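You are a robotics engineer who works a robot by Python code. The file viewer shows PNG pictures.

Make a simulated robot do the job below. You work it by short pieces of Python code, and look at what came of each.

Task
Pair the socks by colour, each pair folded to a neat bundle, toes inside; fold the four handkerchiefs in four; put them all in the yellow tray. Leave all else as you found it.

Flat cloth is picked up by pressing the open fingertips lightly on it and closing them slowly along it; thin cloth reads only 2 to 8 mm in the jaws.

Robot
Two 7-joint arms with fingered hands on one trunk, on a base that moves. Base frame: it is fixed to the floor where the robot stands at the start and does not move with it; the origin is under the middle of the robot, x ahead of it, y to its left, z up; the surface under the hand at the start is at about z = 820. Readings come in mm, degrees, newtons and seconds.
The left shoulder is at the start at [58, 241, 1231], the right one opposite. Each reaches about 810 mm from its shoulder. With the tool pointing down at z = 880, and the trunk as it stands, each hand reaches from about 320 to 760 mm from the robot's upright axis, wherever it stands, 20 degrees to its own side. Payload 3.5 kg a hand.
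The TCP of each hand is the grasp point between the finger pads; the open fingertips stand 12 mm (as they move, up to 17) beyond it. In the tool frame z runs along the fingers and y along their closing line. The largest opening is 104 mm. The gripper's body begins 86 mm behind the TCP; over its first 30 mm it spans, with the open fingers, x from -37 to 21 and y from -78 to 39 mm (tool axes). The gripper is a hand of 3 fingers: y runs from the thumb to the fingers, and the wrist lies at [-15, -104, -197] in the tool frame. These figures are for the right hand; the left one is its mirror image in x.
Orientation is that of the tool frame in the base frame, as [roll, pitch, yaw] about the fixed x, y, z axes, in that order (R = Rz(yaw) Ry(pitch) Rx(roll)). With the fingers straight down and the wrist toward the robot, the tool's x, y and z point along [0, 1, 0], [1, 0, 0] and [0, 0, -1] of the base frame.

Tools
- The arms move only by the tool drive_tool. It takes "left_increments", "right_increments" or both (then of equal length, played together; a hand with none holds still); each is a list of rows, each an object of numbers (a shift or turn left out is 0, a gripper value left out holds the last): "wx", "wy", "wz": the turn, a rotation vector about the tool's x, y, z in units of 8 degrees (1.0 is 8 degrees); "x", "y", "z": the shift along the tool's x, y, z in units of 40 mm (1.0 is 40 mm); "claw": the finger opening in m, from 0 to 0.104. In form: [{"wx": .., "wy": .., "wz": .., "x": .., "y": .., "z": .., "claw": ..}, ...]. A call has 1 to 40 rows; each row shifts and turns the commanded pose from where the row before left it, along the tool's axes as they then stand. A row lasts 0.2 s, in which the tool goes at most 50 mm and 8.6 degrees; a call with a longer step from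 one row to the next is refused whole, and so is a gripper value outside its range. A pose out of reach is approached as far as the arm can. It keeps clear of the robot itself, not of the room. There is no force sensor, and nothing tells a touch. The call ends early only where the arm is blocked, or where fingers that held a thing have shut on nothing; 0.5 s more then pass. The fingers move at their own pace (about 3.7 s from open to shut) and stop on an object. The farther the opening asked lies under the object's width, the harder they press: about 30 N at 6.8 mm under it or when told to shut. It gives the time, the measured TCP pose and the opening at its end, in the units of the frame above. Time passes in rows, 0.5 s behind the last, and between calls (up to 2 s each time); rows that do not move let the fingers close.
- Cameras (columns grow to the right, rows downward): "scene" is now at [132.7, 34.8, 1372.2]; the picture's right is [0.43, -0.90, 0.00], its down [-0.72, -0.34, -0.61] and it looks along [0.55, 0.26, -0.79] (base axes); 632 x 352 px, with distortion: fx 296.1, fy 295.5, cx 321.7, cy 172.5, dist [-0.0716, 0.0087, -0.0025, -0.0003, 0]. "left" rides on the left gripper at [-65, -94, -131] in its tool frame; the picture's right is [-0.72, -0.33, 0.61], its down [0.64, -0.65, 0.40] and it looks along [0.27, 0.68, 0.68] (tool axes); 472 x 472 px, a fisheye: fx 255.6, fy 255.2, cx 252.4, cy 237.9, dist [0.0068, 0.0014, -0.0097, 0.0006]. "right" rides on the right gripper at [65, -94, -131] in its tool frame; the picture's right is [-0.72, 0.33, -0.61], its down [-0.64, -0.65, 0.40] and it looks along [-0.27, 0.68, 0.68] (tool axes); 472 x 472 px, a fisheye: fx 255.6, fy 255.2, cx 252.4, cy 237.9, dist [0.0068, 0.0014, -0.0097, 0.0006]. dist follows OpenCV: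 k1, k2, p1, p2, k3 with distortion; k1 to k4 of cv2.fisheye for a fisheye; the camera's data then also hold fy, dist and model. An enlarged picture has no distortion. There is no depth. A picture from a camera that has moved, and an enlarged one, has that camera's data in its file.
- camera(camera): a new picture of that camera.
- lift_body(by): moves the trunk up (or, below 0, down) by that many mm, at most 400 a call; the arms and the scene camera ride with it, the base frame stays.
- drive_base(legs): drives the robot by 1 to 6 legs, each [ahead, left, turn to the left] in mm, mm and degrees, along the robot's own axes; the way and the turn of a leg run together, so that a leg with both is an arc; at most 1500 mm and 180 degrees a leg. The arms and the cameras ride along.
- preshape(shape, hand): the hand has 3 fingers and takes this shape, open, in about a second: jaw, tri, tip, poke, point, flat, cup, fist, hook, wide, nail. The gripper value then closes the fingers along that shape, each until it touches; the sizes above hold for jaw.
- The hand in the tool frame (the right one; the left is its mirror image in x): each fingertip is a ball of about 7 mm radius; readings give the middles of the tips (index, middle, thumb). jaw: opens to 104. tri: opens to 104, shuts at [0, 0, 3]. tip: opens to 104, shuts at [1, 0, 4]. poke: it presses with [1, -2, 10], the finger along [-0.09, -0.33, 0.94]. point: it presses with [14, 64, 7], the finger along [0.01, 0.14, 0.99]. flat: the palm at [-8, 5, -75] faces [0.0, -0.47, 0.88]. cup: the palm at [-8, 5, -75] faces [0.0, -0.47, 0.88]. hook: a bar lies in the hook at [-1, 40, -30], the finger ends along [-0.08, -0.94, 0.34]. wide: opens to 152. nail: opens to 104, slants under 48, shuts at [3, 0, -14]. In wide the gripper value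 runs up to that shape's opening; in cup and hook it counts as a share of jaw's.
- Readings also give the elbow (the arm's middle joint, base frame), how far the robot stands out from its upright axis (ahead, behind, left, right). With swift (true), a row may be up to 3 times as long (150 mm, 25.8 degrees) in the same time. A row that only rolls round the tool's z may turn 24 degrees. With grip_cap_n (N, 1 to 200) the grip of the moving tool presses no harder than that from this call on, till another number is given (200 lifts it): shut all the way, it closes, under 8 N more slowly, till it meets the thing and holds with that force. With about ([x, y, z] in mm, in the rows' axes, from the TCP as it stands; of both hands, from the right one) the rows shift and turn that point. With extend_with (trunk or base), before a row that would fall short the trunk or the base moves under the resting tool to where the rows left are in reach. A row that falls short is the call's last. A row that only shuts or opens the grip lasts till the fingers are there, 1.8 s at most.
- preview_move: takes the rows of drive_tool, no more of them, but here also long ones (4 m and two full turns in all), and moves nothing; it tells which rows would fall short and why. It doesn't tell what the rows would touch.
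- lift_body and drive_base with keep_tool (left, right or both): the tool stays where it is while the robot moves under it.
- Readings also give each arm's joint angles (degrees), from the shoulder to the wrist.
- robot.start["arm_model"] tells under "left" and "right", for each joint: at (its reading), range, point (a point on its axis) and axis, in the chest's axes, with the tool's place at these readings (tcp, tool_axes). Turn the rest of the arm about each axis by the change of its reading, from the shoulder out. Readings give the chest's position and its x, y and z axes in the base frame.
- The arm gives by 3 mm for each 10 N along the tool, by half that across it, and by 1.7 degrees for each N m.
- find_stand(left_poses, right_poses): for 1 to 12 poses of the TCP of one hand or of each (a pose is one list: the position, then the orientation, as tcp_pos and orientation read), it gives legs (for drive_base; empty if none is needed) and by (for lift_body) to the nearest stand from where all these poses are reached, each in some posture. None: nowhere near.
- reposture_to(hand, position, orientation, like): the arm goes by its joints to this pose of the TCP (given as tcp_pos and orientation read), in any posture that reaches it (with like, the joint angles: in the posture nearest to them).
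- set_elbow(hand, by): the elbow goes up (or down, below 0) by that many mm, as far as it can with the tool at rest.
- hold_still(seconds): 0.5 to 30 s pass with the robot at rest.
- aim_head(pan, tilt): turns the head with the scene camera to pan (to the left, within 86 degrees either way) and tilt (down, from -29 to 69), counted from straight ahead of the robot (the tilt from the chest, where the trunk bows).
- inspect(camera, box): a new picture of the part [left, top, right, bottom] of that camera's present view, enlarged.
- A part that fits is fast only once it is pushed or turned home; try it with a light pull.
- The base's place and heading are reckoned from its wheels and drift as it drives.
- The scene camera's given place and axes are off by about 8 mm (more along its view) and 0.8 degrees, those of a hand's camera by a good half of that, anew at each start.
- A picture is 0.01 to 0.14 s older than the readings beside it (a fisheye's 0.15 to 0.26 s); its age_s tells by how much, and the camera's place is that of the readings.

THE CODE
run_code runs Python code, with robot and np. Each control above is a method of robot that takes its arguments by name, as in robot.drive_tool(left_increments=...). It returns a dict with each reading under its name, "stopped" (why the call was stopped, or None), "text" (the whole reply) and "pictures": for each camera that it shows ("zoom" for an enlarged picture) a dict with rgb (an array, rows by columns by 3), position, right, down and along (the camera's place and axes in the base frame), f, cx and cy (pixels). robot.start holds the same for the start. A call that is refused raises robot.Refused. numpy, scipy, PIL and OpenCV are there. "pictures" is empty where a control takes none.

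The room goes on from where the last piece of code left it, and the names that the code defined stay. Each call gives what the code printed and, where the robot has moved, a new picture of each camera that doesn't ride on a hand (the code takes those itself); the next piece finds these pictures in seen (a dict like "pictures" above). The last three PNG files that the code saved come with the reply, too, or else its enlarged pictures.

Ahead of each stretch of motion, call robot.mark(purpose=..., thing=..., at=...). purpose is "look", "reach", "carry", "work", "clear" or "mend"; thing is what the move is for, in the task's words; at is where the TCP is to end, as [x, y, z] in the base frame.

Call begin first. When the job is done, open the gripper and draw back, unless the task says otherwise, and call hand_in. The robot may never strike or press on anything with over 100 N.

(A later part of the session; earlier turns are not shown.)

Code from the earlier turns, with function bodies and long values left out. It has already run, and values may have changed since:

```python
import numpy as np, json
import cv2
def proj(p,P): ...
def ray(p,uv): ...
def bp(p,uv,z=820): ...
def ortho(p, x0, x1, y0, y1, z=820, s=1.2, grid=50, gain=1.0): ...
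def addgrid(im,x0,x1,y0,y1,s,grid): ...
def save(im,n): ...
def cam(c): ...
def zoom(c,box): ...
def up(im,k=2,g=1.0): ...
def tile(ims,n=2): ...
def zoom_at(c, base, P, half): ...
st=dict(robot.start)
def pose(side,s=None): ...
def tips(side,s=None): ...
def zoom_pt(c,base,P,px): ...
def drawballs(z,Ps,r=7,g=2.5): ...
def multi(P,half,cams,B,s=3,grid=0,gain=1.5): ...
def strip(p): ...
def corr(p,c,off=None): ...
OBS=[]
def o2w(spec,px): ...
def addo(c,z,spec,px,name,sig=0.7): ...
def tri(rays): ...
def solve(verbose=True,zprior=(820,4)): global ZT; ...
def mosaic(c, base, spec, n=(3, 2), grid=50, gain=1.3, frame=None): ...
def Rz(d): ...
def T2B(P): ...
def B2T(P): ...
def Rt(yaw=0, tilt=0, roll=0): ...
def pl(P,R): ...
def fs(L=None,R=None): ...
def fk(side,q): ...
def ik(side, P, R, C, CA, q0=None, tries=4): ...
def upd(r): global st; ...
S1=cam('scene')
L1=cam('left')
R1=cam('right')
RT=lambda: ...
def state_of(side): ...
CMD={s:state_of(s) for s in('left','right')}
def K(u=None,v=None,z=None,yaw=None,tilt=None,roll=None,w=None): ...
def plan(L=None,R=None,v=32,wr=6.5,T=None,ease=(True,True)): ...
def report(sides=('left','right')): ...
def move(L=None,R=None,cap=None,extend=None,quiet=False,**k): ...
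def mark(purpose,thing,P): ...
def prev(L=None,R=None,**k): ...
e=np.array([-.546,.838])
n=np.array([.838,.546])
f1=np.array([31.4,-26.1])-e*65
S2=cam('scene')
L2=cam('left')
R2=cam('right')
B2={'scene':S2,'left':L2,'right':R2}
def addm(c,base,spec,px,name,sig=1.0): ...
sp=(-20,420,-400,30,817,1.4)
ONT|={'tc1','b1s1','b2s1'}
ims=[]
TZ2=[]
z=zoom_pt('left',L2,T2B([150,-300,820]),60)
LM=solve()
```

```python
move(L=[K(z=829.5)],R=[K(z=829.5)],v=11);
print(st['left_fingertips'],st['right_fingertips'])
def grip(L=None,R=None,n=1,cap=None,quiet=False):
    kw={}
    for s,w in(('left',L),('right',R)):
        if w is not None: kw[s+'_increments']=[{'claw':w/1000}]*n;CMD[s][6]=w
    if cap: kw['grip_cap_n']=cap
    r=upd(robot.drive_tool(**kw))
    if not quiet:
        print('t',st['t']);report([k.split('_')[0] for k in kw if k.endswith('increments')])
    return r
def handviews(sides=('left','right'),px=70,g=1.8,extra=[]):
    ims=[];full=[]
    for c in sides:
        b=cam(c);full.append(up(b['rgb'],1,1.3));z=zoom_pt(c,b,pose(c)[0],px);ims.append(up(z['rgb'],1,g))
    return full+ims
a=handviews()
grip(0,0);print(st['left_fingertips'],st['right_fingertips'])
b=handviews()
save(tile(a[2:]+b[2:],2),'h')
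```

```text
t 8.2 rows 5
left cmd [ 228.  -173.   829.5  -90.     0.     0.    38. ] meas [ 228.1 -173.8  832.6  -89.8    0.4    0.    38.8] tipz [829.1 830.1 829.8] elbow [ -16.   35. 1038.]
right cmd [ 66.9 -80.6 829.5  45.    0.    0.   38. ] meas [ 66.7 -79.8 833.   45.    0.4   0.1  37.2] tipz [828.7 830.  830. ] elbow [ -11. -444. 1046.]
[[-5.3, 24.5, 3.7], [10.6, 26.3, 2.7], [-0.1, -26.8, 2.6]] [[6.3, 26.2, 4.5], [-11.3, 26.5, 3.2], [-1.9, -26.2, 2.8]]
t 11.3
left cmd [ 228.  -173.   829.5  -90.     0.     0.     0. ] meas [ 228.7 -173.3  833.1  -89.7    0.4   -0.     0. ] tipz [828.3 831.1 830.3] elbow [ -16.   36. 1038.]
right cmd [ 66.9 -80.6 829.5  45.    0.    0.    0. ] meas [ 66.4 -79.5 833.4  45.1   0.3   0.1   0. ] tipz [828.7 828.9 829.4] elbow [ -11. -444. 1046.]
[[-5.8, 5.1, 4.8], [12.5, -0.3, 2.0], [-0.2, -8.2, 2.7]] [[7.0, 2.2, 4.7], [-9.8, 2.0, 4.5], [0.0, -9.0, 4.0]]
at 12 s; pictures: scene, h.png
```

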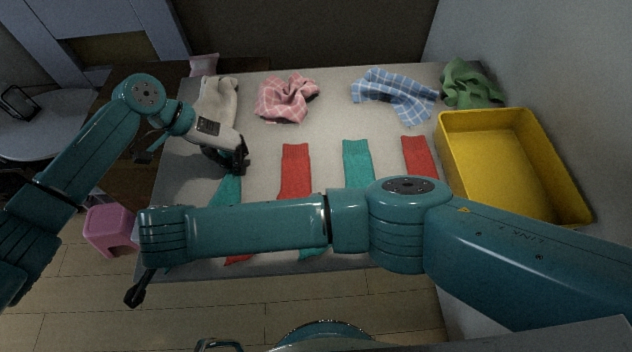

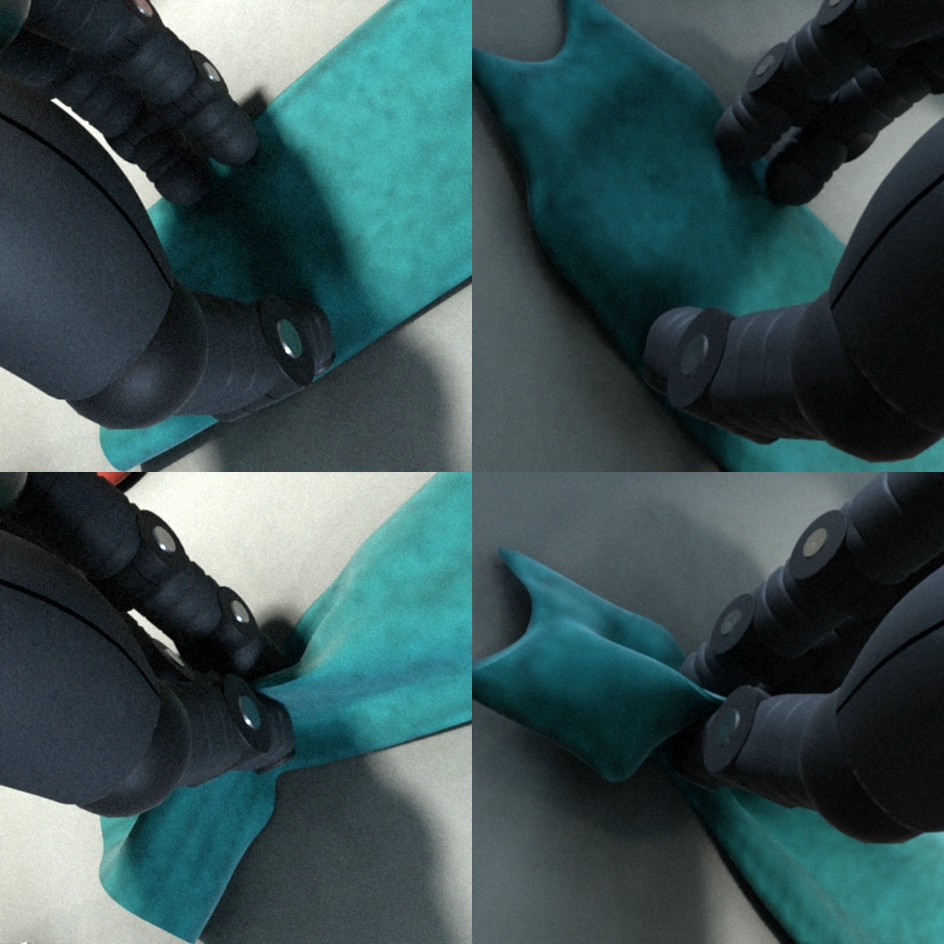

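```python
mark('carry','teal sock',[228,-444,840])
move(L=[K(z=890)],R=[K(z=890)],v=16);
save(tile(handviews(),2),'h')
```

```text
t 13.3 rows 6
left cmd [ 228. -173.  890.  -90.    0.    0.    0.] meas [ 227.4 -173.2  890.2  -90.2   -0.1    0.1    0. ] tipz [885.4 886.4 886.5] elbow [  -9.   47. 1054.]
right cmd [ 66.9 -80.6 890.   45.    0.    0.    0. ] meas [ 67.1 -80.8 890.5  44.9   0.1   0.1   0. ] tipz [885.8 886.  886.5] elbow [   6. -444. 1066.]
at 14 s; pictures: scene, h.png
```

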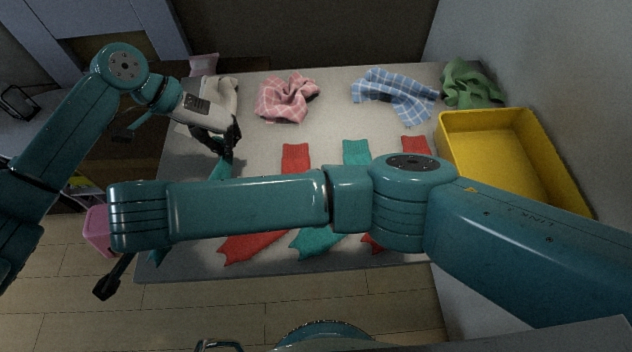

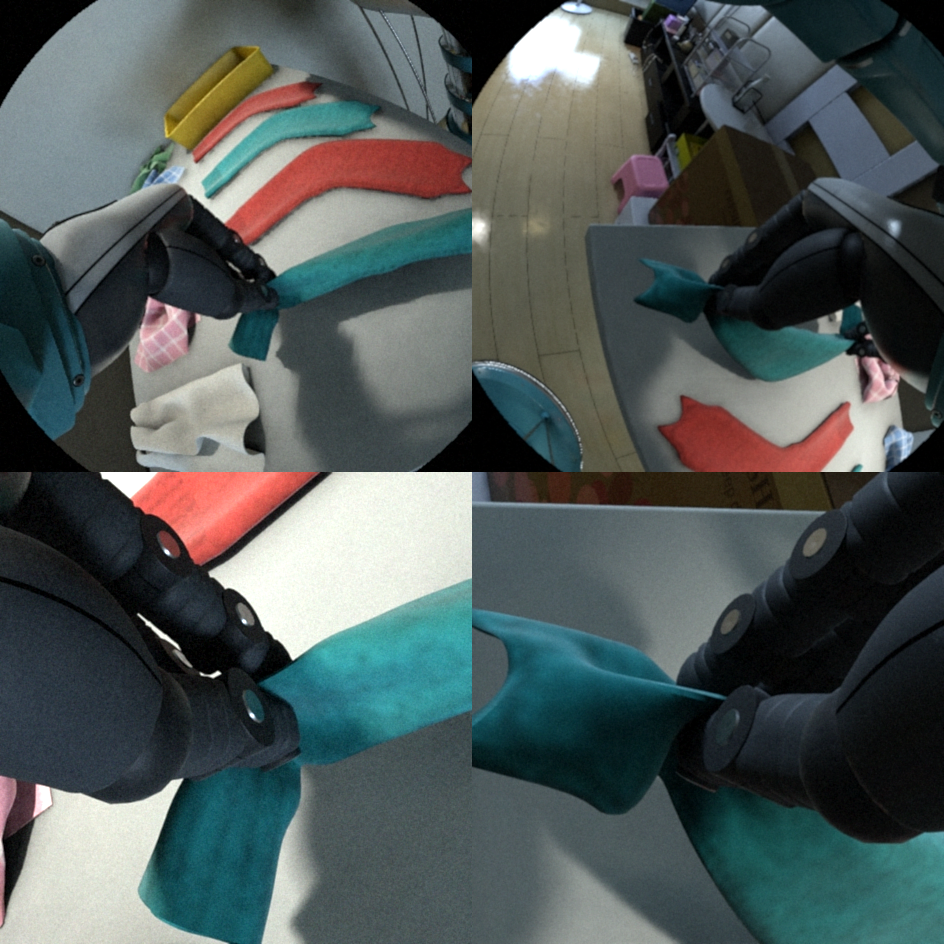

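```python
dv=-270.5
move(L=[K(v=-215,z=915),K(v=-400,z=918),K(227,-173+dv-18,895)],R=[K(v=f1[1]-42,z=915),K(v=f1[1]-227,z=918),K(f1[0]-1.5,f1[1]+dv-18,895)],v=28);
save(tile(handviews(px=130,g=1.4),2),'h')
S=cam('scene');save(up(zoom('scene',[230,110,450,290])['rgb'],1.5,1.3),'s')
```

```text
t 16.9 rows 13
left cmd [ 227.  -461.5  895.   -90.     0.     0.     0. ] meas [ 226.4 -461.6  895.3  -90.2   -0.2    0.     0. ] tipz [890.5 891.5 891.6] elbow [  53. -151. 1094.]
right cmd [  65.4 -369.1  895.    45.     0.     0.     0. ] meas [  65.2 -369.5  894.6   44.9    0.1   -0.     0. ] tipz [889.9 890.1 890.6] elbow [  -8. -734. 1073.]
at 18 s; pictures: scene, h.png, s.png
```

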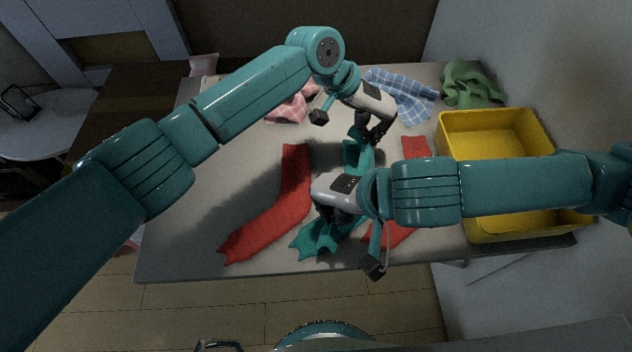

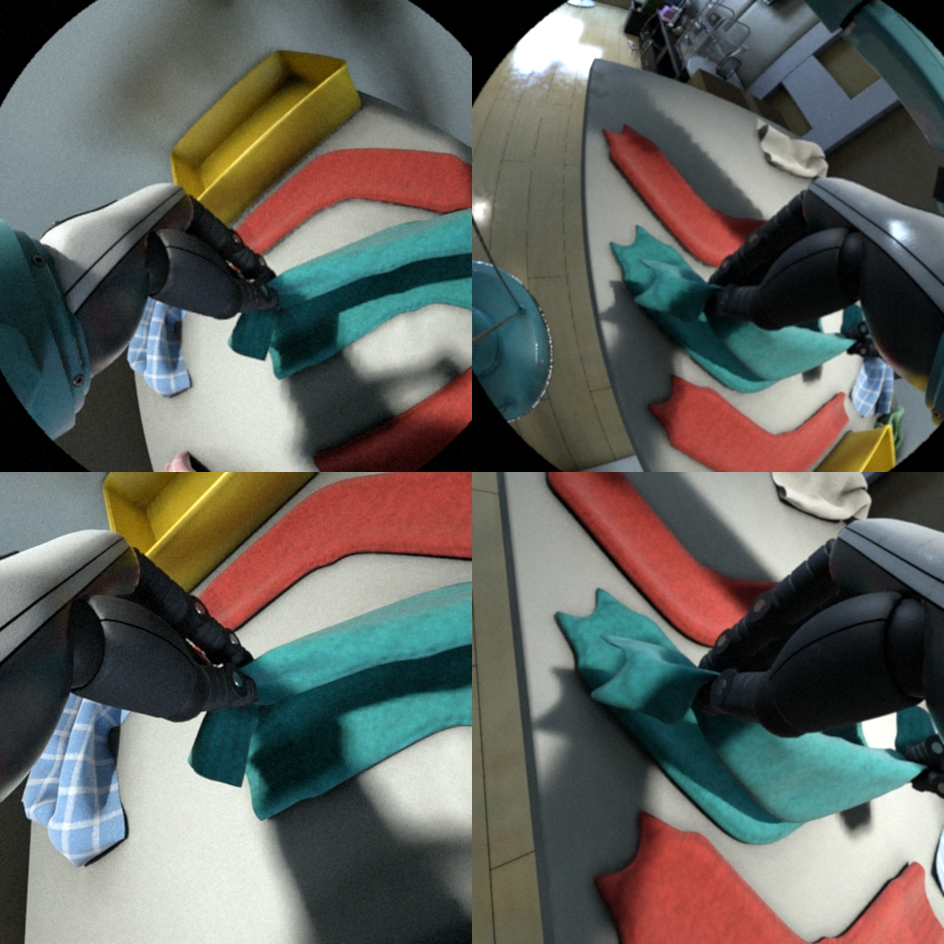

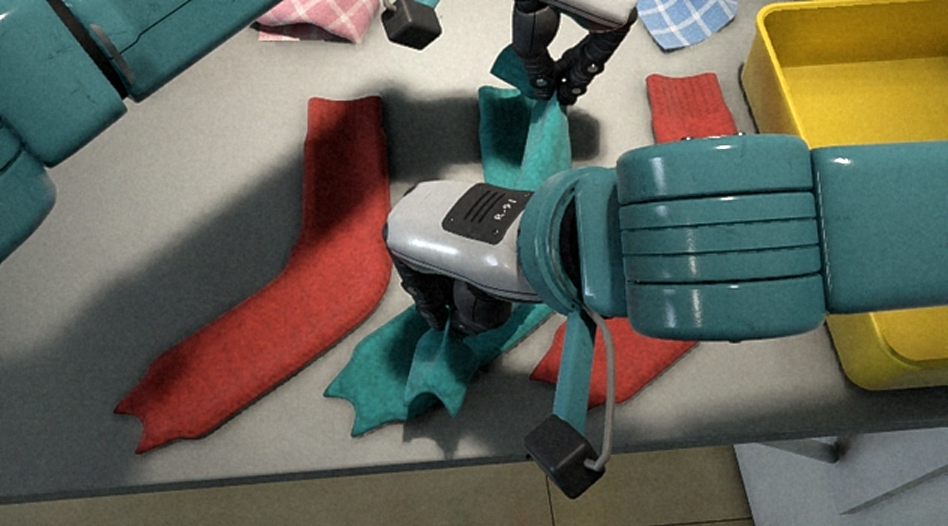

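```python
move(L=[K(227,-173+dv-12,868),K(227,-173+dv,839)],R=[K(f1[0]-1.5,f1[1]+dv-12,868),K(f1[0]-1.5,f1[1]+dv,839)],v=13);
a=handviews(px=130,g=1.4)
mark('clear','teal sock',[227,-444,880])
grip(40,40)
b=handviews(px=130,g=1.4)
save(tile(a[2:]+b[2:],2),'h')
save(up(zoom('scene',[230,110,450,290])['rgb'],1.5,1.3),'s')
```

```text
t 19.8 rows 6
left cmd [ 227.  -443.5  839.   -90.     0.     0.     0. ] meas [ 226.5 -444.4  839.1  -90.2   -0.1    0.     0. ] tipz [834.3 835.3 835.4] elbow [  52. -142. 1089.]
right cmd [  65.4 -351.1  839.    45.     0.     0.     0. ] meas [  65.  -351.   839.1   44.9    0.1   -0.     0. ] tipz [834.4 834.6 835.1] elbow [ -18. -715. 1045.]
t 21.5
left cmd [ 227.  -443.5  839.   -90.     0.     0.    40. ] meas [ 226.7 -444.3  839.   -90.2   -0.1    0.    40. ] tipz [834.8 836.  836.4] elbow [  52. -142. 1089.]
right cmd [  65.4 -351.1  839.    45.     0.     0.    40. ] meas [  64.9 -350.9  839.    44.9    0.1   -0.    40. ] tipz [834.8 834.7 835.9] elbow [ -18. -715. 1045.]
at 22 s; pictures: scene, h.png, s.png
```

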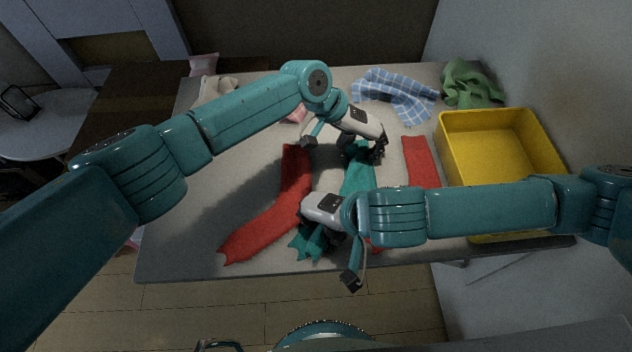

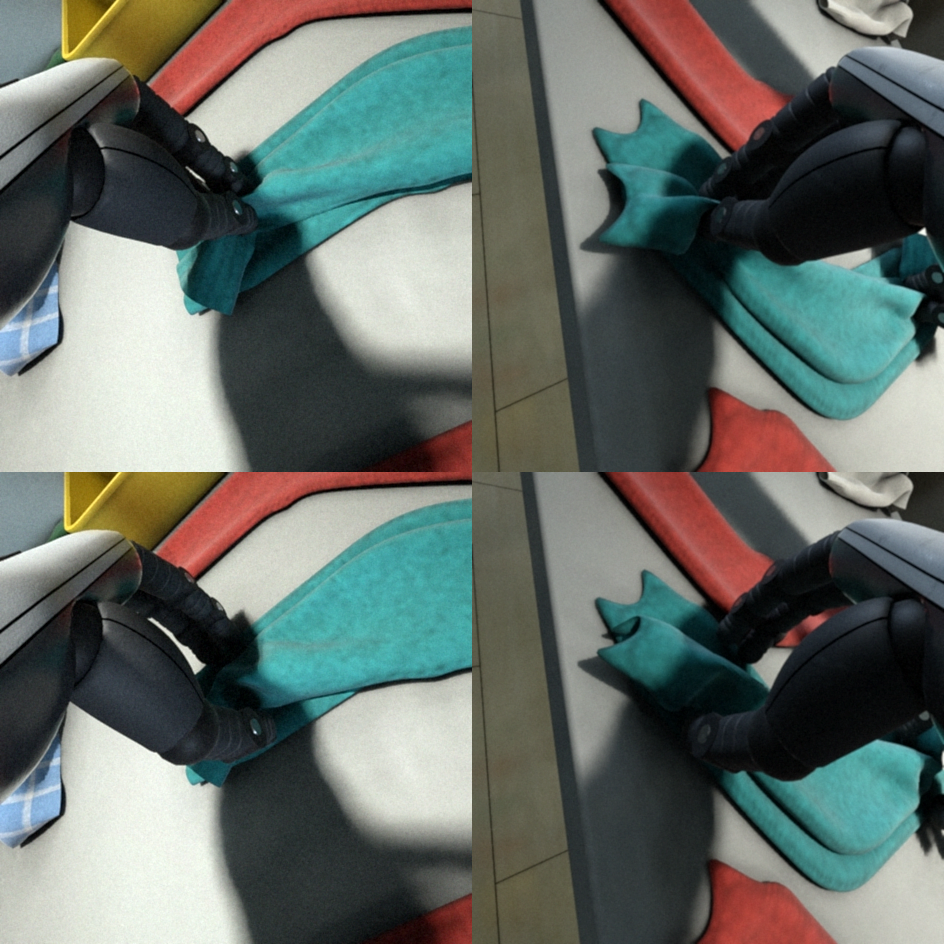

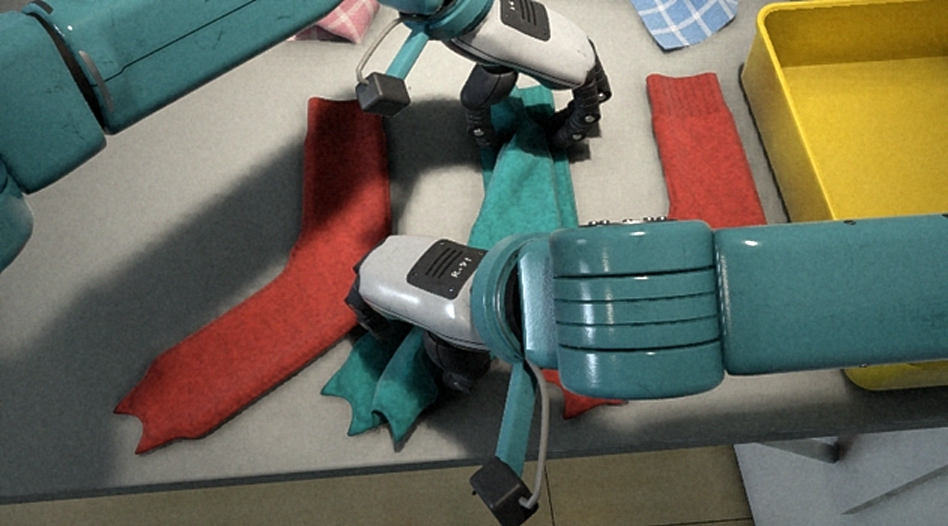

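```python
JLOG=[]
_upd=upd
def upd(r):
    _upd(r)
    JLOG.append({k:st[k] for k in st if 'joint' in k or 'elbow' in k or 'tcp' in k or 'orient' in k or 'chest' in k});return r
upd({})
print(st['right_joint angles'],st['left_joint angles'])
def chestT():
    return B2T(st['chest position']),RT().T@np.array(st['chest axes']).T
def sim(side,S,q0=None):
    C,CA=chestT();q=np.array(st[side+'_joint angles'] if q0 is None else q0,float);out=[]
    for s in S:
        e,q,el=ik(side,s[:3],Rt(*s[3:6]),C,CA,q0=q,tries=1);out.append((e,q,el))
    return out
def lin(a,b,n=15): return np.linspace(np.array(a,float),np.array(b,float),n)
o=sim('right',np.r_[lin([187,-460,1000,0,0,0],[67,-80,868,45,0,0]),lin([67,-80,868,45,0,0],[65,-369,895,45,0,0])],robot.start['right_joint angles'])
print(o[14],o[-1])
o=sim('left',np.r_[lin([154,-73,1047,0,0,0],[228,-173,868,-90,0,0]),lin([228,-173,868,-90,0,0],[227,-461,895,-90,0,0])],robot.start['left_joint angles'])
print(o[14],o[-1])
for tgt in ([228,-579,900,90,0,0],[228,-579,900,0,0,0],[200,-740,950,0,0,0],[100,-740,950,0,0,0],[67,-487,900,33,0,0]):
    print(tgt,sim('right',lin(CMD['right'][:6],tgt))[-1])
```

```text
[52.2, 33.0, -88.4, 124.8, 19.2, -66.8, 50.7] [66.4, -3.8, -75.2, 49.2, 84.1, -55.3, -49.0]
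(np.float64(0.3166892289817352), array([ 46.82, -21.  , -79.15,  76.38,  12.63, -74.19,  42.21]), array([ -30.69, -440.19, 1028.44])) (np.float64(0.005784198987582442), array([ 42.05,  33.72, -68.48, 133.62,  25.88, -79.04,  37.39]), array([ -47.93, -719.76, 1021.75]))
(np.float64(0.011436860464349458), array([ 49.21,  31.08, -42.54,  79.14,  80.76, -79.38, -62.5 ]), array([ -12.  ,   45.44, 1049.22])) (np.float64(0.019735618032911396), array([ 62.28,  -8.21, -54.77,  54.5 ,  64.8 , -69.58, -44.63]), array([  43.22, -160.02, 1080.08]))
[228, -579, 900, 90, 0, 0] (np.float64(0.015364970865388496), array([ 78.31,  50.16, -87.62,  78.1 , 117.67, -62.26, -74.74]), array([  -7.18, -787.84, 1165.98]))
[228, -579, 900, 0, 0, 0] (np.float64(0.0022877627151277925), array([ 59.25,  55.91, -71.21, 114.7 ,  34.14, -67.72,  63.33]), array([ -53.73, -809.09, 1123.18]))
[200, -740, 950, 0, 0, 0] (np.float64(0.008622959173603974), array([ 64.26,  82.85, -71.93, 113.5 ,  56.84, -48.79,  41.88]), array([-153.06, -870.22, 1204.18]))
[100, -740, 950, 0, 0, 0] (np.float64(0.01874869712432591), array([ 55.69, 101.27, -73.7 , 132.31,  47.65, -40.23,  53.57]), array([-231.73, -875.37, 1257.59]))
[67, -487, 900, 33, 0, 0] (np.float64(2.658949265029764), array([ 55.3 ,  61.42, -81.98, 142.  ,  27.3 , -63.6 ,  54.07]), array([ -81.9 , -825.76, 1123.1 ]))
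at 22 s; pictures: none, as the robot has not moved
```

```python
print('wall foot',B2T(bp(corr(S1,'scene'),[[419,290],[427,348]],0)))
move(L=[K(z=875),K(215,-400,935,-70)],R=[K(z=875),K(85,-365,935,35)],v=24)
def resync():
    for s in CMD: CMD[s][:6]=state_of(s)[:6]
mark('reach','red sock',[228,-579,830])
r=upd(robot.drive_base(legs=[[0,85,0]]));print(st['robot x, y, heading'],B2T(list(st['robot x, y, heading'][:2])+[0]));resync();report()
B3={c:cam(c) for c in('scene','left','right')}
save(np.hstack([mosaic(c,B3[c],(-20,330,-640,-230,825,1.5),n=(2,2),frame=T2B) for c in('scene','left')]),'o')
save(up(np.hstack([B3['left']['rgb'],B3['right']['rgb']]),1.5,1.3),'h')
```

```text
wall foot [[  64.33 -770.3     0.  ]
 [-164.   -749.58    0.  ]]
t 23.3 rows 7
left cmd [ 215. -400.  935.  -70.    0.    0.   40.] meas [ 214.5 -400.7  935.7  -70.     0.1   -0.1   40.2] tipz [931.6 932.7 933.1] elbow [  71.  -45. 1130.]
right cmd [  85. -365.  935.   35.    0.    0.   40.] meas [  84.9 -365.5  935.5   35.1    0.1    0.    40.2] tipz [931.3 931.2 932.4] elbow [  11. -713. 1080.]
[99.2, 193.2, 15.8] [-267.8 -249.3    0. ]
left cmd [ 214.5 -315.3  935.5  -70.     0.1   -0.2   40. ] meas [ 214.5 -315.3  935.5  -70.     0.1   -0.2   40.2] tipz [931.4 932.5 932.9] elbow [  70.   39. 1130.]
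right cmd [  84.8 -279.5  935.3   35.2   -0.     0.    40. ] meas [  84.8 -279.5  935.3   35.2   -0.     0.    40.2] tipz [931.1 931.  932.2] elbow [  12. -628. 1080.]
at 25 s; pictures: scene, o.png, h.png
```

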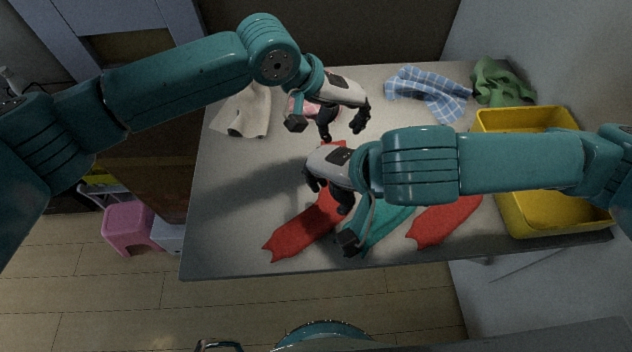

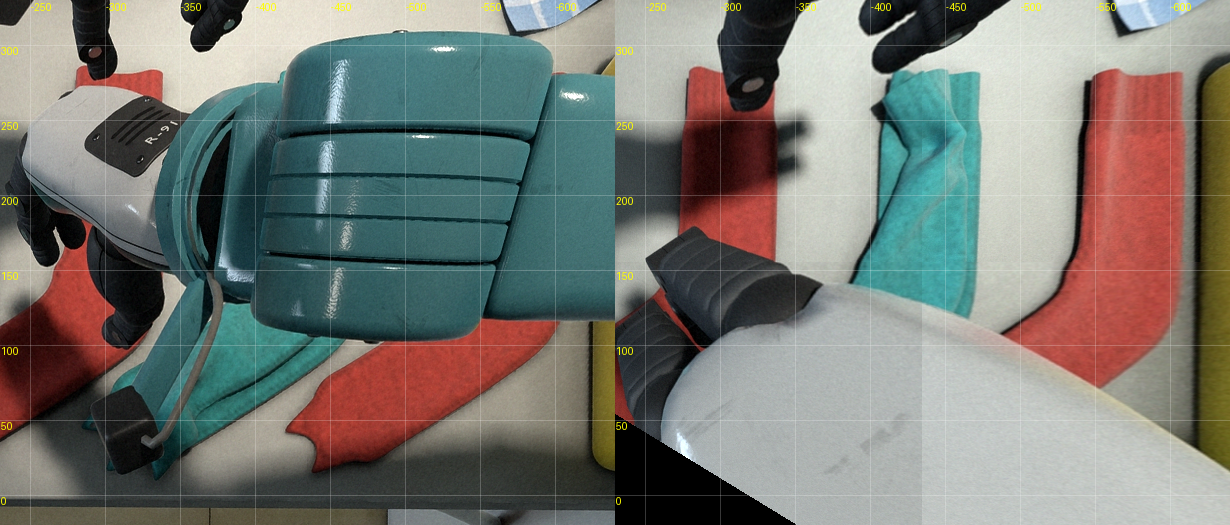

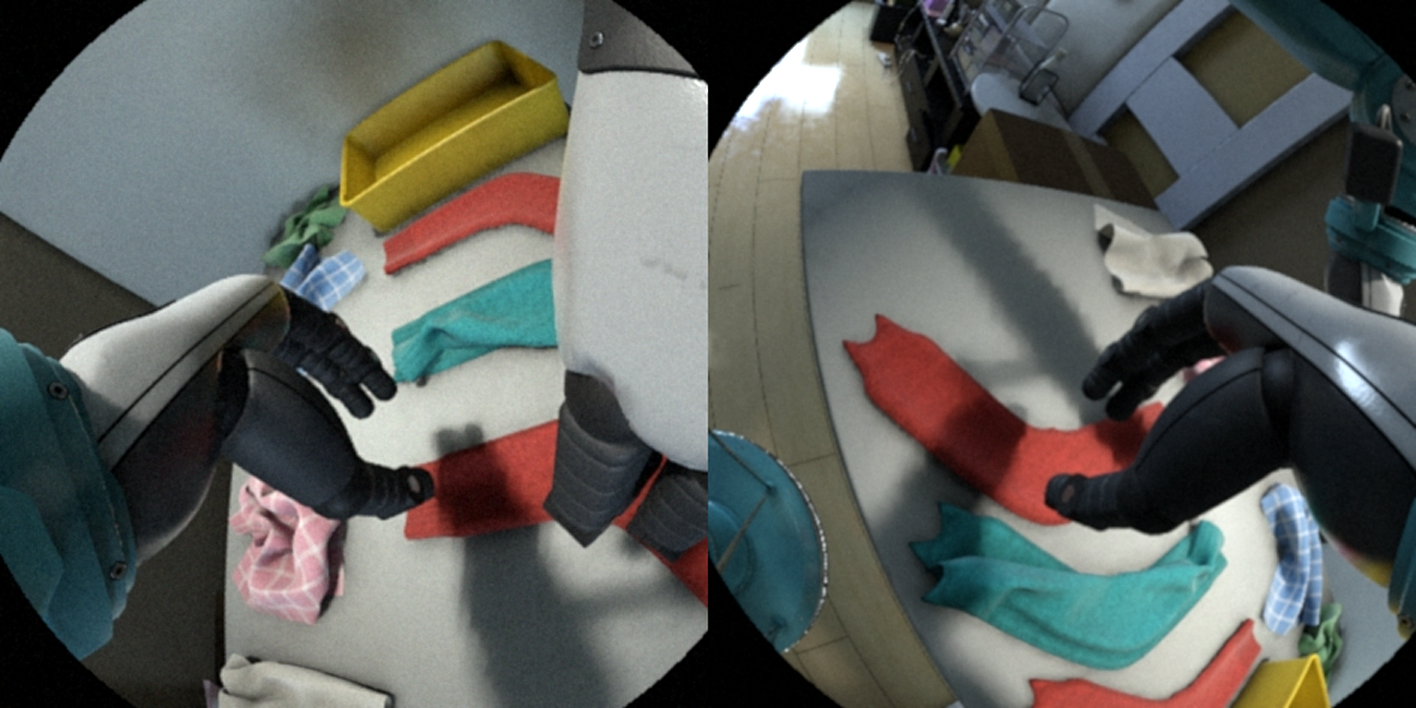

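```python
z=zoom('scene',[400,220,632,350]);save(up(z['rgb'],2,1.6),'s')
ZW=z
save(mosaic('right',B3['right'],(-20,330,-640,-130,825,2.2),n=(3,2),frame=T2B),'o')
print(B2T(bp(corr(B3['scene'],'scene'),[[449,262],[468,325]],0)))
```

```text
[[ 172.12 -853.76    0.  ]
 [ -98.48 -858.51    0.  ]]
at 25 s; pictures: s.png, o.png
```

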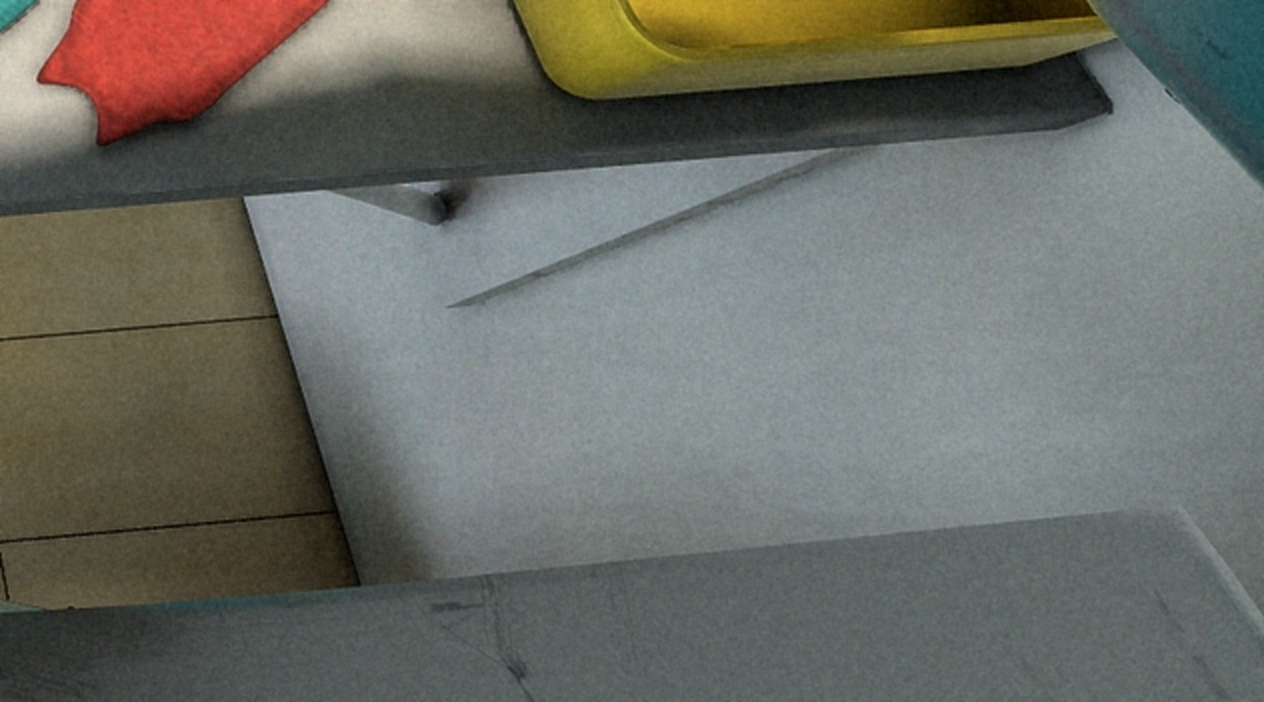

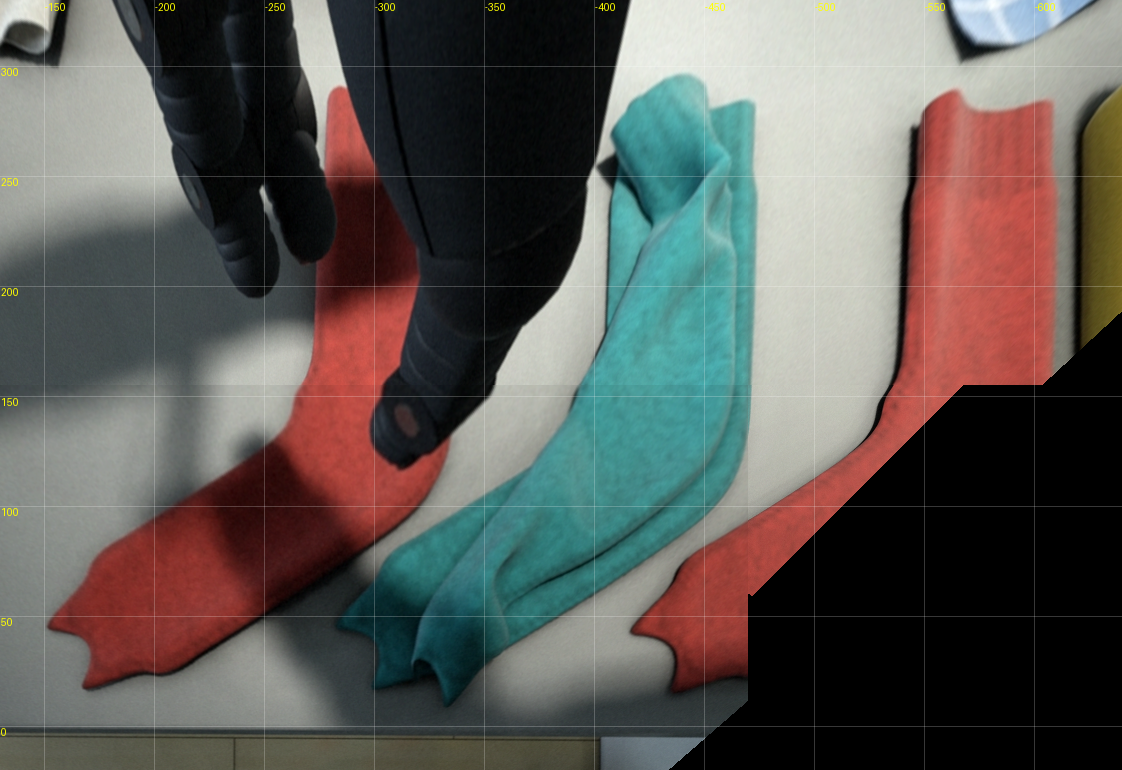

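```python
za=zoom_at('left',B3['left'],T2B([250,-435,830]),55);zb=zoom_at('right',B3['right'],T2B([250,-435,830]),55);zc=zoom_at('right',B3['right'],T2B([45,-325,830]),55);zd=zoom_at('scene',B3['scene'],T2B([45,-345,830]),55)
save(up(tile([q['rgb'] for q in(za,zb,zc,zd)],2),1.25,1.6),'h')
print([ (c,B2T(B3[c]['position'])) for c in B3])
```

```text
[('scene', array([-135.77, -254.65, 1363.9 ])), ('left', array([ 122.97, -249.3 , 1067.2 ])), ('right', array([ -29.59, -280.85, 1066.7 ]))]
at 25 s; pictures: h.png
```

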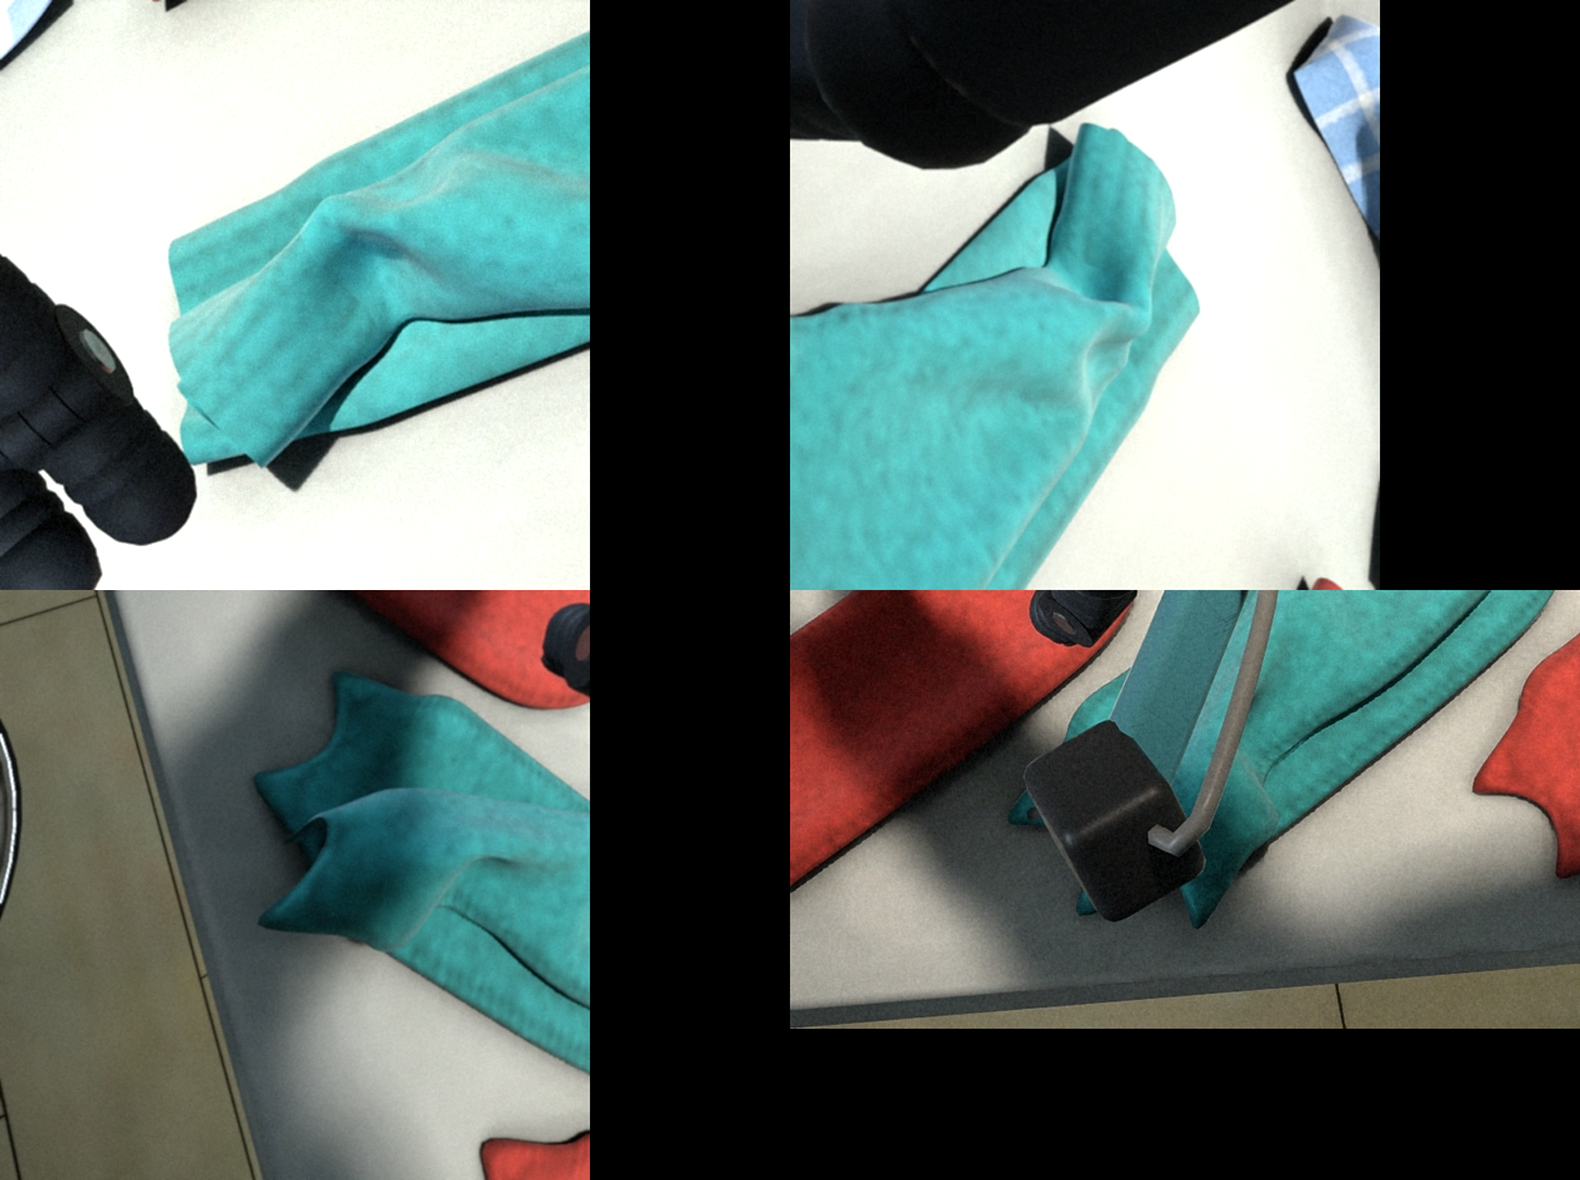

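```python
def tri2(*obs):
    rs=[]
    for c,z,uv in obs:
        q=corr(z,c);rs.append((q['position'],ray(q,uv)[0]))
    P=tri(rs);err=[np.linalg.norm(np.cross(P-o,d)) for o,d in rs]
    return B2T(P).round(1),round(max(err),1)
def bpT(c,z,uv,h): return B2T(bp(corr(z,c),uv,h)).round(1)
k=1/1.25
A=lambda *a:np.array(a)*k
print('cuff corner',tri2(('left',za,A(263,466)),('right',zb,A(293,125))))
print('peak',tri2(('left',za,A(330,200)),('right',zb,A(360,305))))
print('crest end',tri2(('left',za,A(172,335)),('right',zb,A(383,205))))
print('lower cuff R corner',tri2(('left',za,A(172,242)),('right',zb,A(408,308))))
print('toe tip',tri2(('right',zc,A(260,332)),('scene',zd,A(408,337))))
print('toe shoulder',tri2(('right',zc,A(400,355)),('scene',zd,A(488,230))))
print('lower tips',tri2(('right',zc,A(255,187)),('scene',zd,A(289,324))),tri2(('right',zc,A(336,86)),('scene',zd,A(219,233))))
for h in(835,845): print(h,bpT('right',zc,[A(318,228),A(400,202),A(480,220)],h))
```

```text
cuff corner (array([ 260.4, -403.5,  831.9]), np.float64(0.5))
peak (array([ 225.7, -436.2,  854.7]), np.float64(0.2))
crest end (array([ 272.9, -435.4,  840.4]), np.float64(0.1))
lower cuff R corner (array([ 279.4, -470.2,  827.5]), np.float64(0.1))
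toe tip (array([   9.6, -333.6,  825.2]), np.float64(0.7))
toe shoulder (array([  41.6, -363.8,  815.8]), np.float64(0.1))
lower tips (array([  20. , -301.6,  812. ]), np.float64(0.9)) (array([  46.4, -284.3,  821.1]), np.float64(0.7))
835 [[  26.7 -316.3  835. ]
 [  49.2 -322.4  835. ]
 [  70.1 -340.4  835. ]]
845 [[  24.3 -314.6  845. ]
 [  45.8 -320.4  845. ]
 [  65.8 -337.6  845. ]]
at 25 s; pictures: none, as the robot has not moved
```

```python
def sn(s,nn): return s*e+nn*n
g=sn(-280,-148);print(g)
for yaw in(-57,-45):
    prev(L=[K(130,-300,930,-62,3,0,37),K(*g,870,yaw,6,0),K(z=830.5),K(*sn(-305,-148),865),K(*sn(-365,-148),895,-47,-5),K(137,-433,855,-34,-25)],R=[K(150,-480,950,20),K(240,-575,940,10,0,0,24),K(),K(),K(),K()])
```

```text
[  28.86 -315.45]
21 rows ["left hand would fall short: row 11, 21 (row 11: the arm would meet the robot's body; short by 15.0 mm and 1.0 degrees; the last pose is in reach with the trunk moved by -100.0 mm; with extend_with the robot looks for a place from which the rows are in reach)"]
21 rows ["left hand would fall short: row 11, 21 (row 11: the arm would meet the robot's body; short by 25.0 mm and 3.0 degrees; the last pose is in reach with the trunk moved by -100.0 mm; with extend_with the robot looks for a place from which the rows are in reach)"]
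at 25 s; pictures: scene
```

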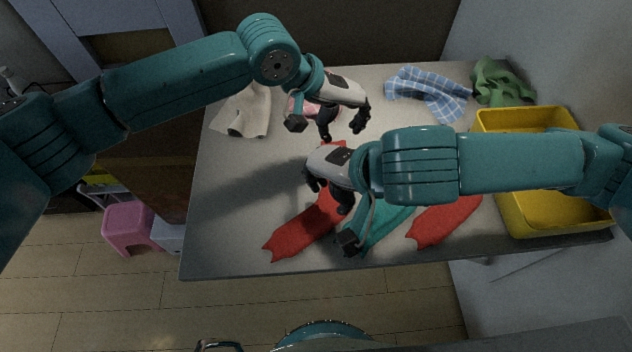

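```python
prev(R=[K(*g,880,123,-6,0,37),K(z=830.5),K(*sn(-305,-148),865),K(*sn(-365,-148),895,133,5),K(137,-433,855,146,25)])
prev(R=[K(*g,880,-57,6,0,37),K(z=830.5),K(*sn(-305,-148),865),K(*sn(-365,-148),895,-47,-5),K(137,-433,855,-34,-25)],L=[K(230,-200,940,-50),K(),K(),K(),K()])
prev(L=[K(130,-300,930,-62,3,0,37),K(*g,870,-65,6,0),K(z=830.5),K(*sn(-305,-148),865),K(*sn(-365,-148),895,-55,0),K(137,-433,855,-45,-10)],R=[K(150,-480,950,20),K(240,-575,940,10,0,0,24),K(),K(),K(),K()])
prev(L=[K(130,-300,930,-62,3,0,37),K(*g,870,-57,6,12),K(z=830.5),K(*sn(-305,-148),865),K(*sn(-365,-148),895,-55,0),K(137,-433,855,-45,-10)],R=[K(150,-480,950,20),K(240,-575,940,10,0,0,24),K(),K(),K(),K()])
print(sim('right',lin(CMD['right'][:6],[*g,830,123,-6,0]))[-1])
print(sim('left',lin(CMD['left'][:6],[*g,830,-57,6,0]))[-1])
```

```text
25 rows ['every row is in reach']
26 rows ["right hand would fall short: row 7, 8, 9, 10, 11, 12, 13, 14, 15, 16, 17 (row 7: the arm would meet the robot's body; short by 6.0 mm and 8.0 degrees; another posture of the arm reaches the last pose; with extend_with the robot looks for a place from which the rows are in reach)"]
20 rows ['every row is in reach']
20 rows ["left hand would fall short: row 11 (row 11: the arm would meet the robot's body; short by 31.0 mm and 4.0 degrees; the last pose is in reach with the trunk moved by -150.0 mm; with extend_with the robot looks for a place from which the rows are in reach)"]
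(np.float64(0.005115136069424164), array([ 71.12,  34.97, -99.45, 111.91,  85.77, -54.81, -51.34]), array([  24.85, -638.57, 1114.72]))
(np.float64(0.001630927498127581), array([ 47.1 ,  21.69, -90.24, 119.06,  12.71, -62.3 ,  43.9 ]), array([ -20.32,   76.92, 1010.35]))
at 25 s; pictures: scene
```

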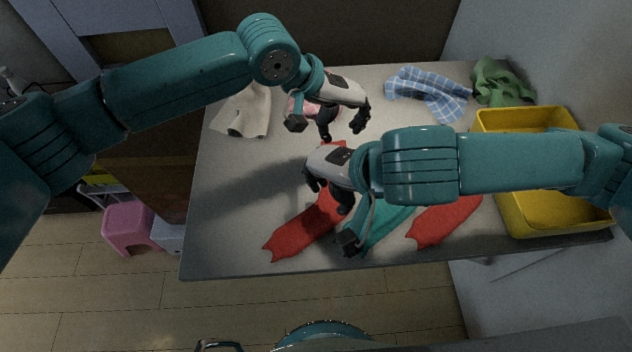

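```python
mark('reach','teal socks, toes',[*g,831])
move(L=[K(195,-275,935,-68,0,0,37),K(90,-290,905,-66,4),K(*g,862,-65,6,0)],R=[K(115,-470,945,25,0,0,24),K(200,-560,950,15),K(240,-578,945,10)]);
B={c:cam(c) for c in('scene','left','right')}
def overlay(im,spec,side,dz=None,col=(255,0,255)):
    x0,x1,y0,y1,z,s=spec;im=im.copy()
    for P in B2T(tips(side)):
        cv2.circle(im,(int((y1-P[1])*s),int((x1-P[0])*s)),int(7*s),col,1,cv2.LINE_AA)
    return im
spec=(-20,200,-500,-230,825,2.2)
save(np.hstack([overlay(mosaic(c,B[c],spec,n=(2,2),frame=T2B,gain=1.6),spec,'left') for c in('scene','left','right')]),'o')
```

```text
t 28.5 rows 14
left cmd [  28.9 -315.4  862.   -65.     6.     0.    37. ] meas [  29.5 -314.4  862.3  -65.2    5.7    0.    36.8] tipz [860.3 862.4 857. ] elbow [  -0.   83. 1032.]
right cmd [ 240. -578.  945.   10.    0.    0.   24.] meas [ 240.5 -577.7  945.3    9.9    0.3   -0.    23.8] tipz [941.9 941.2 942.5] elbow [ -95. -762. 1167.]
at 29 s; pictures: scene, o.png
```

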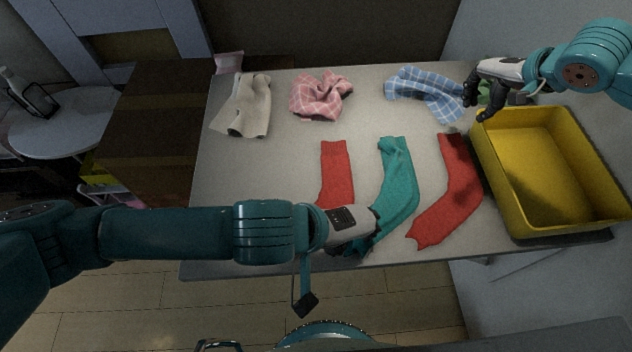

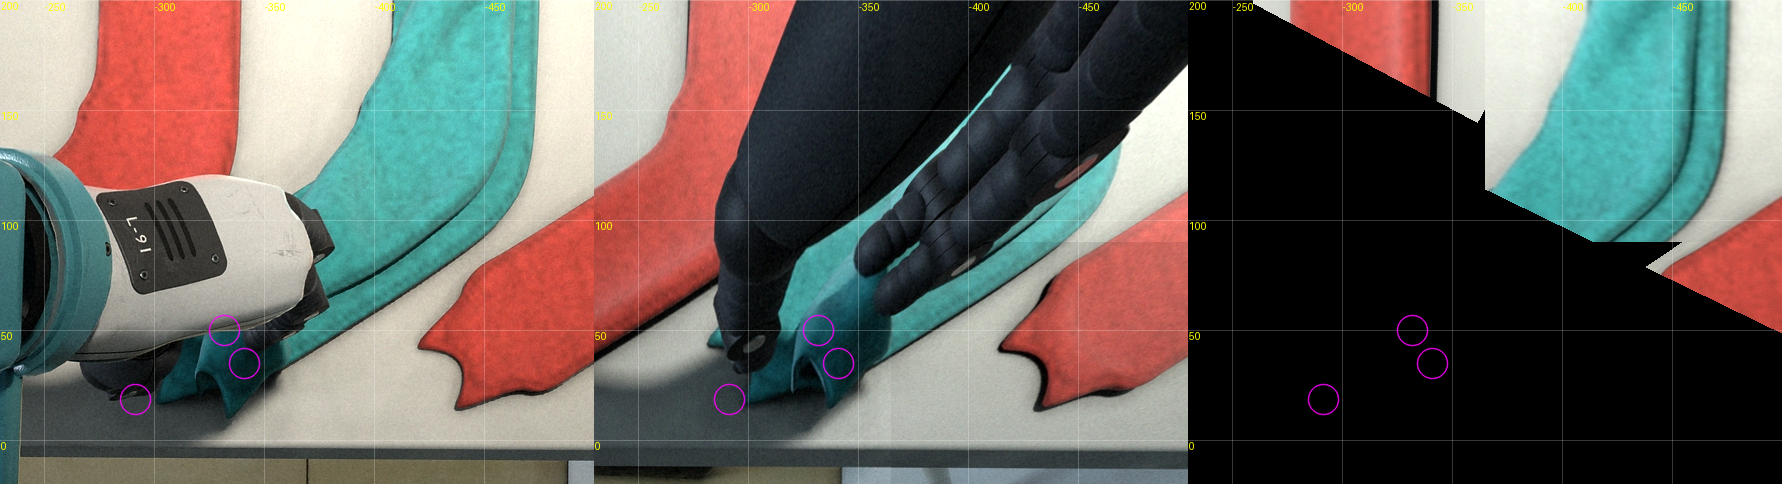

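```python
print(st['stands out'])
def pinch(L=None,R=None,cap=None,step=5.,dz=0.,to=0):
    # each of L,R: bias (+1: fingers rest, thumb travels; -1: thumb rests; 0: both) ; closes to `to`
    kw={};N=0
    act={s:b for s,b in(('left',L),('right',R)) if b is not None}
    N=max(1,int(np.ceil(max(abs(CMD[s][6]-to) for s in act)/step)))
    for s,b in act.items():
        w0=CMD[s][6];Rm=Rt(*CMD[s][3:6]);ydir=Rm[:,1].copy();ydir[2]=0;ydir/=np.linalg.norm(ydir)
        tot=ydir*b*(w0-to)/2+[0,0,dz];d=Rm.T@tot/N/40
        rows=[dict(x=float(d[0]),y=float(d[1]),z=float(d[2]),claw=float((w0+(to-w0)*(i+1)/N)/1000)) for i in range(N)]
        if to==0: rows.append({'claw':0.})
        kw[s+'_increments']=rows;CMD[s][:3]+=tot;CMD[s][6]=to
    if cap: kw['grip_cap_n']=cap
    r=upd(robot.drive_tool(**kw));print('t',st['t']);report(act)
    if r.get('stopped'): print(r['text'])
    return r
move(L=[K(g[0]+4,g[1],831)],v=10)
a=handviews(['left'],px=60,g=2.2)
pinch(L=0.7,dz=-1)
b=handviews(['left'],px=60,g=2.2)
save(tile([a[1],b[1]],2),'h');print(st['left_fingertips'])
```

```text
[570.0, 240.0, 390.0, 580.0]
t 30.0 rows 5
left cmd [  32.9 -315.4  831.   -65.     6.     0.    37. ] meas [  33.4 -314.8  834.6  -65.3    5.6   -0.1   37.4] tipz [832.6 833.3 829.1] elbow [  -9.   83. 1024.]
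t 32.3
left cmd [  38.3 -327.2  830.   -65.     6.     0.     0. ] meas [  38.4 -327.1  832.3  -65.3    6.1   -0.     4.8] tipz [830.7 830.6 835.6] elbow [  -7.   73. 1021.]
[[-7.3, 6.0, 2.3], [10.2, 6.6, 2.4], [3.5, 2.4, -3.1]]
at 32 s; pictures: scene, h.png
```

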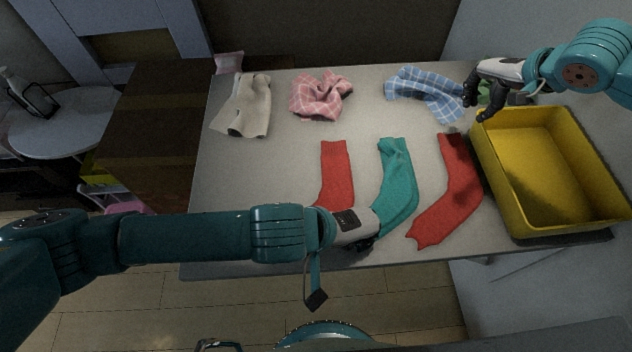

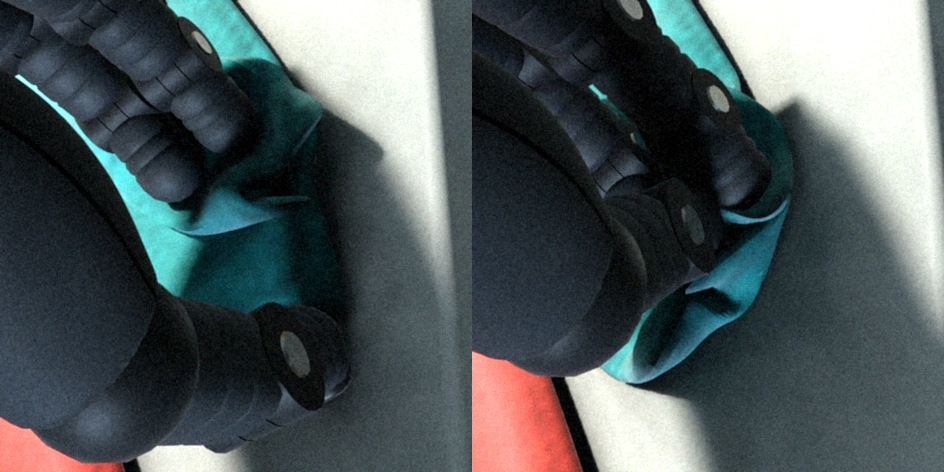

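```python
mark('work','teal socks, fold toes in',[137,-433,855])
move(L=[K(*sn(-300,-148),850,-63,4),K(*sn(-325,-148),882,-58,2)],v=14)
a=handviews(['left'],px=120,g=1.8)
z=zoom('scene',[300,170,450,270]);R_=cam('right');z2=zoom_at('right',R_,T2B([100,-380,850]),100)
save(tile([a[1],up(z['rgb'],1,1.6),up(z2['rgb'],1,1.4)],3),'h');print(st['left_fingertips'])
```

```text
t 33.9 rows 6
left cmd [  53.4 -353.2  882.   -58.     2.     0.     0. ] meas [  54.  -352.9  881.8  -58.1    2.1    0.     1.2] tipz [878.9 879.2 884.1] elbow [  19.   27. 1036.]
[[-7.7, 5.9, 3.1], [12.5, 7.2, 2.9], [3.8, 4.1, -2.2]]
at 34 s; pictures: scene, h.png
```

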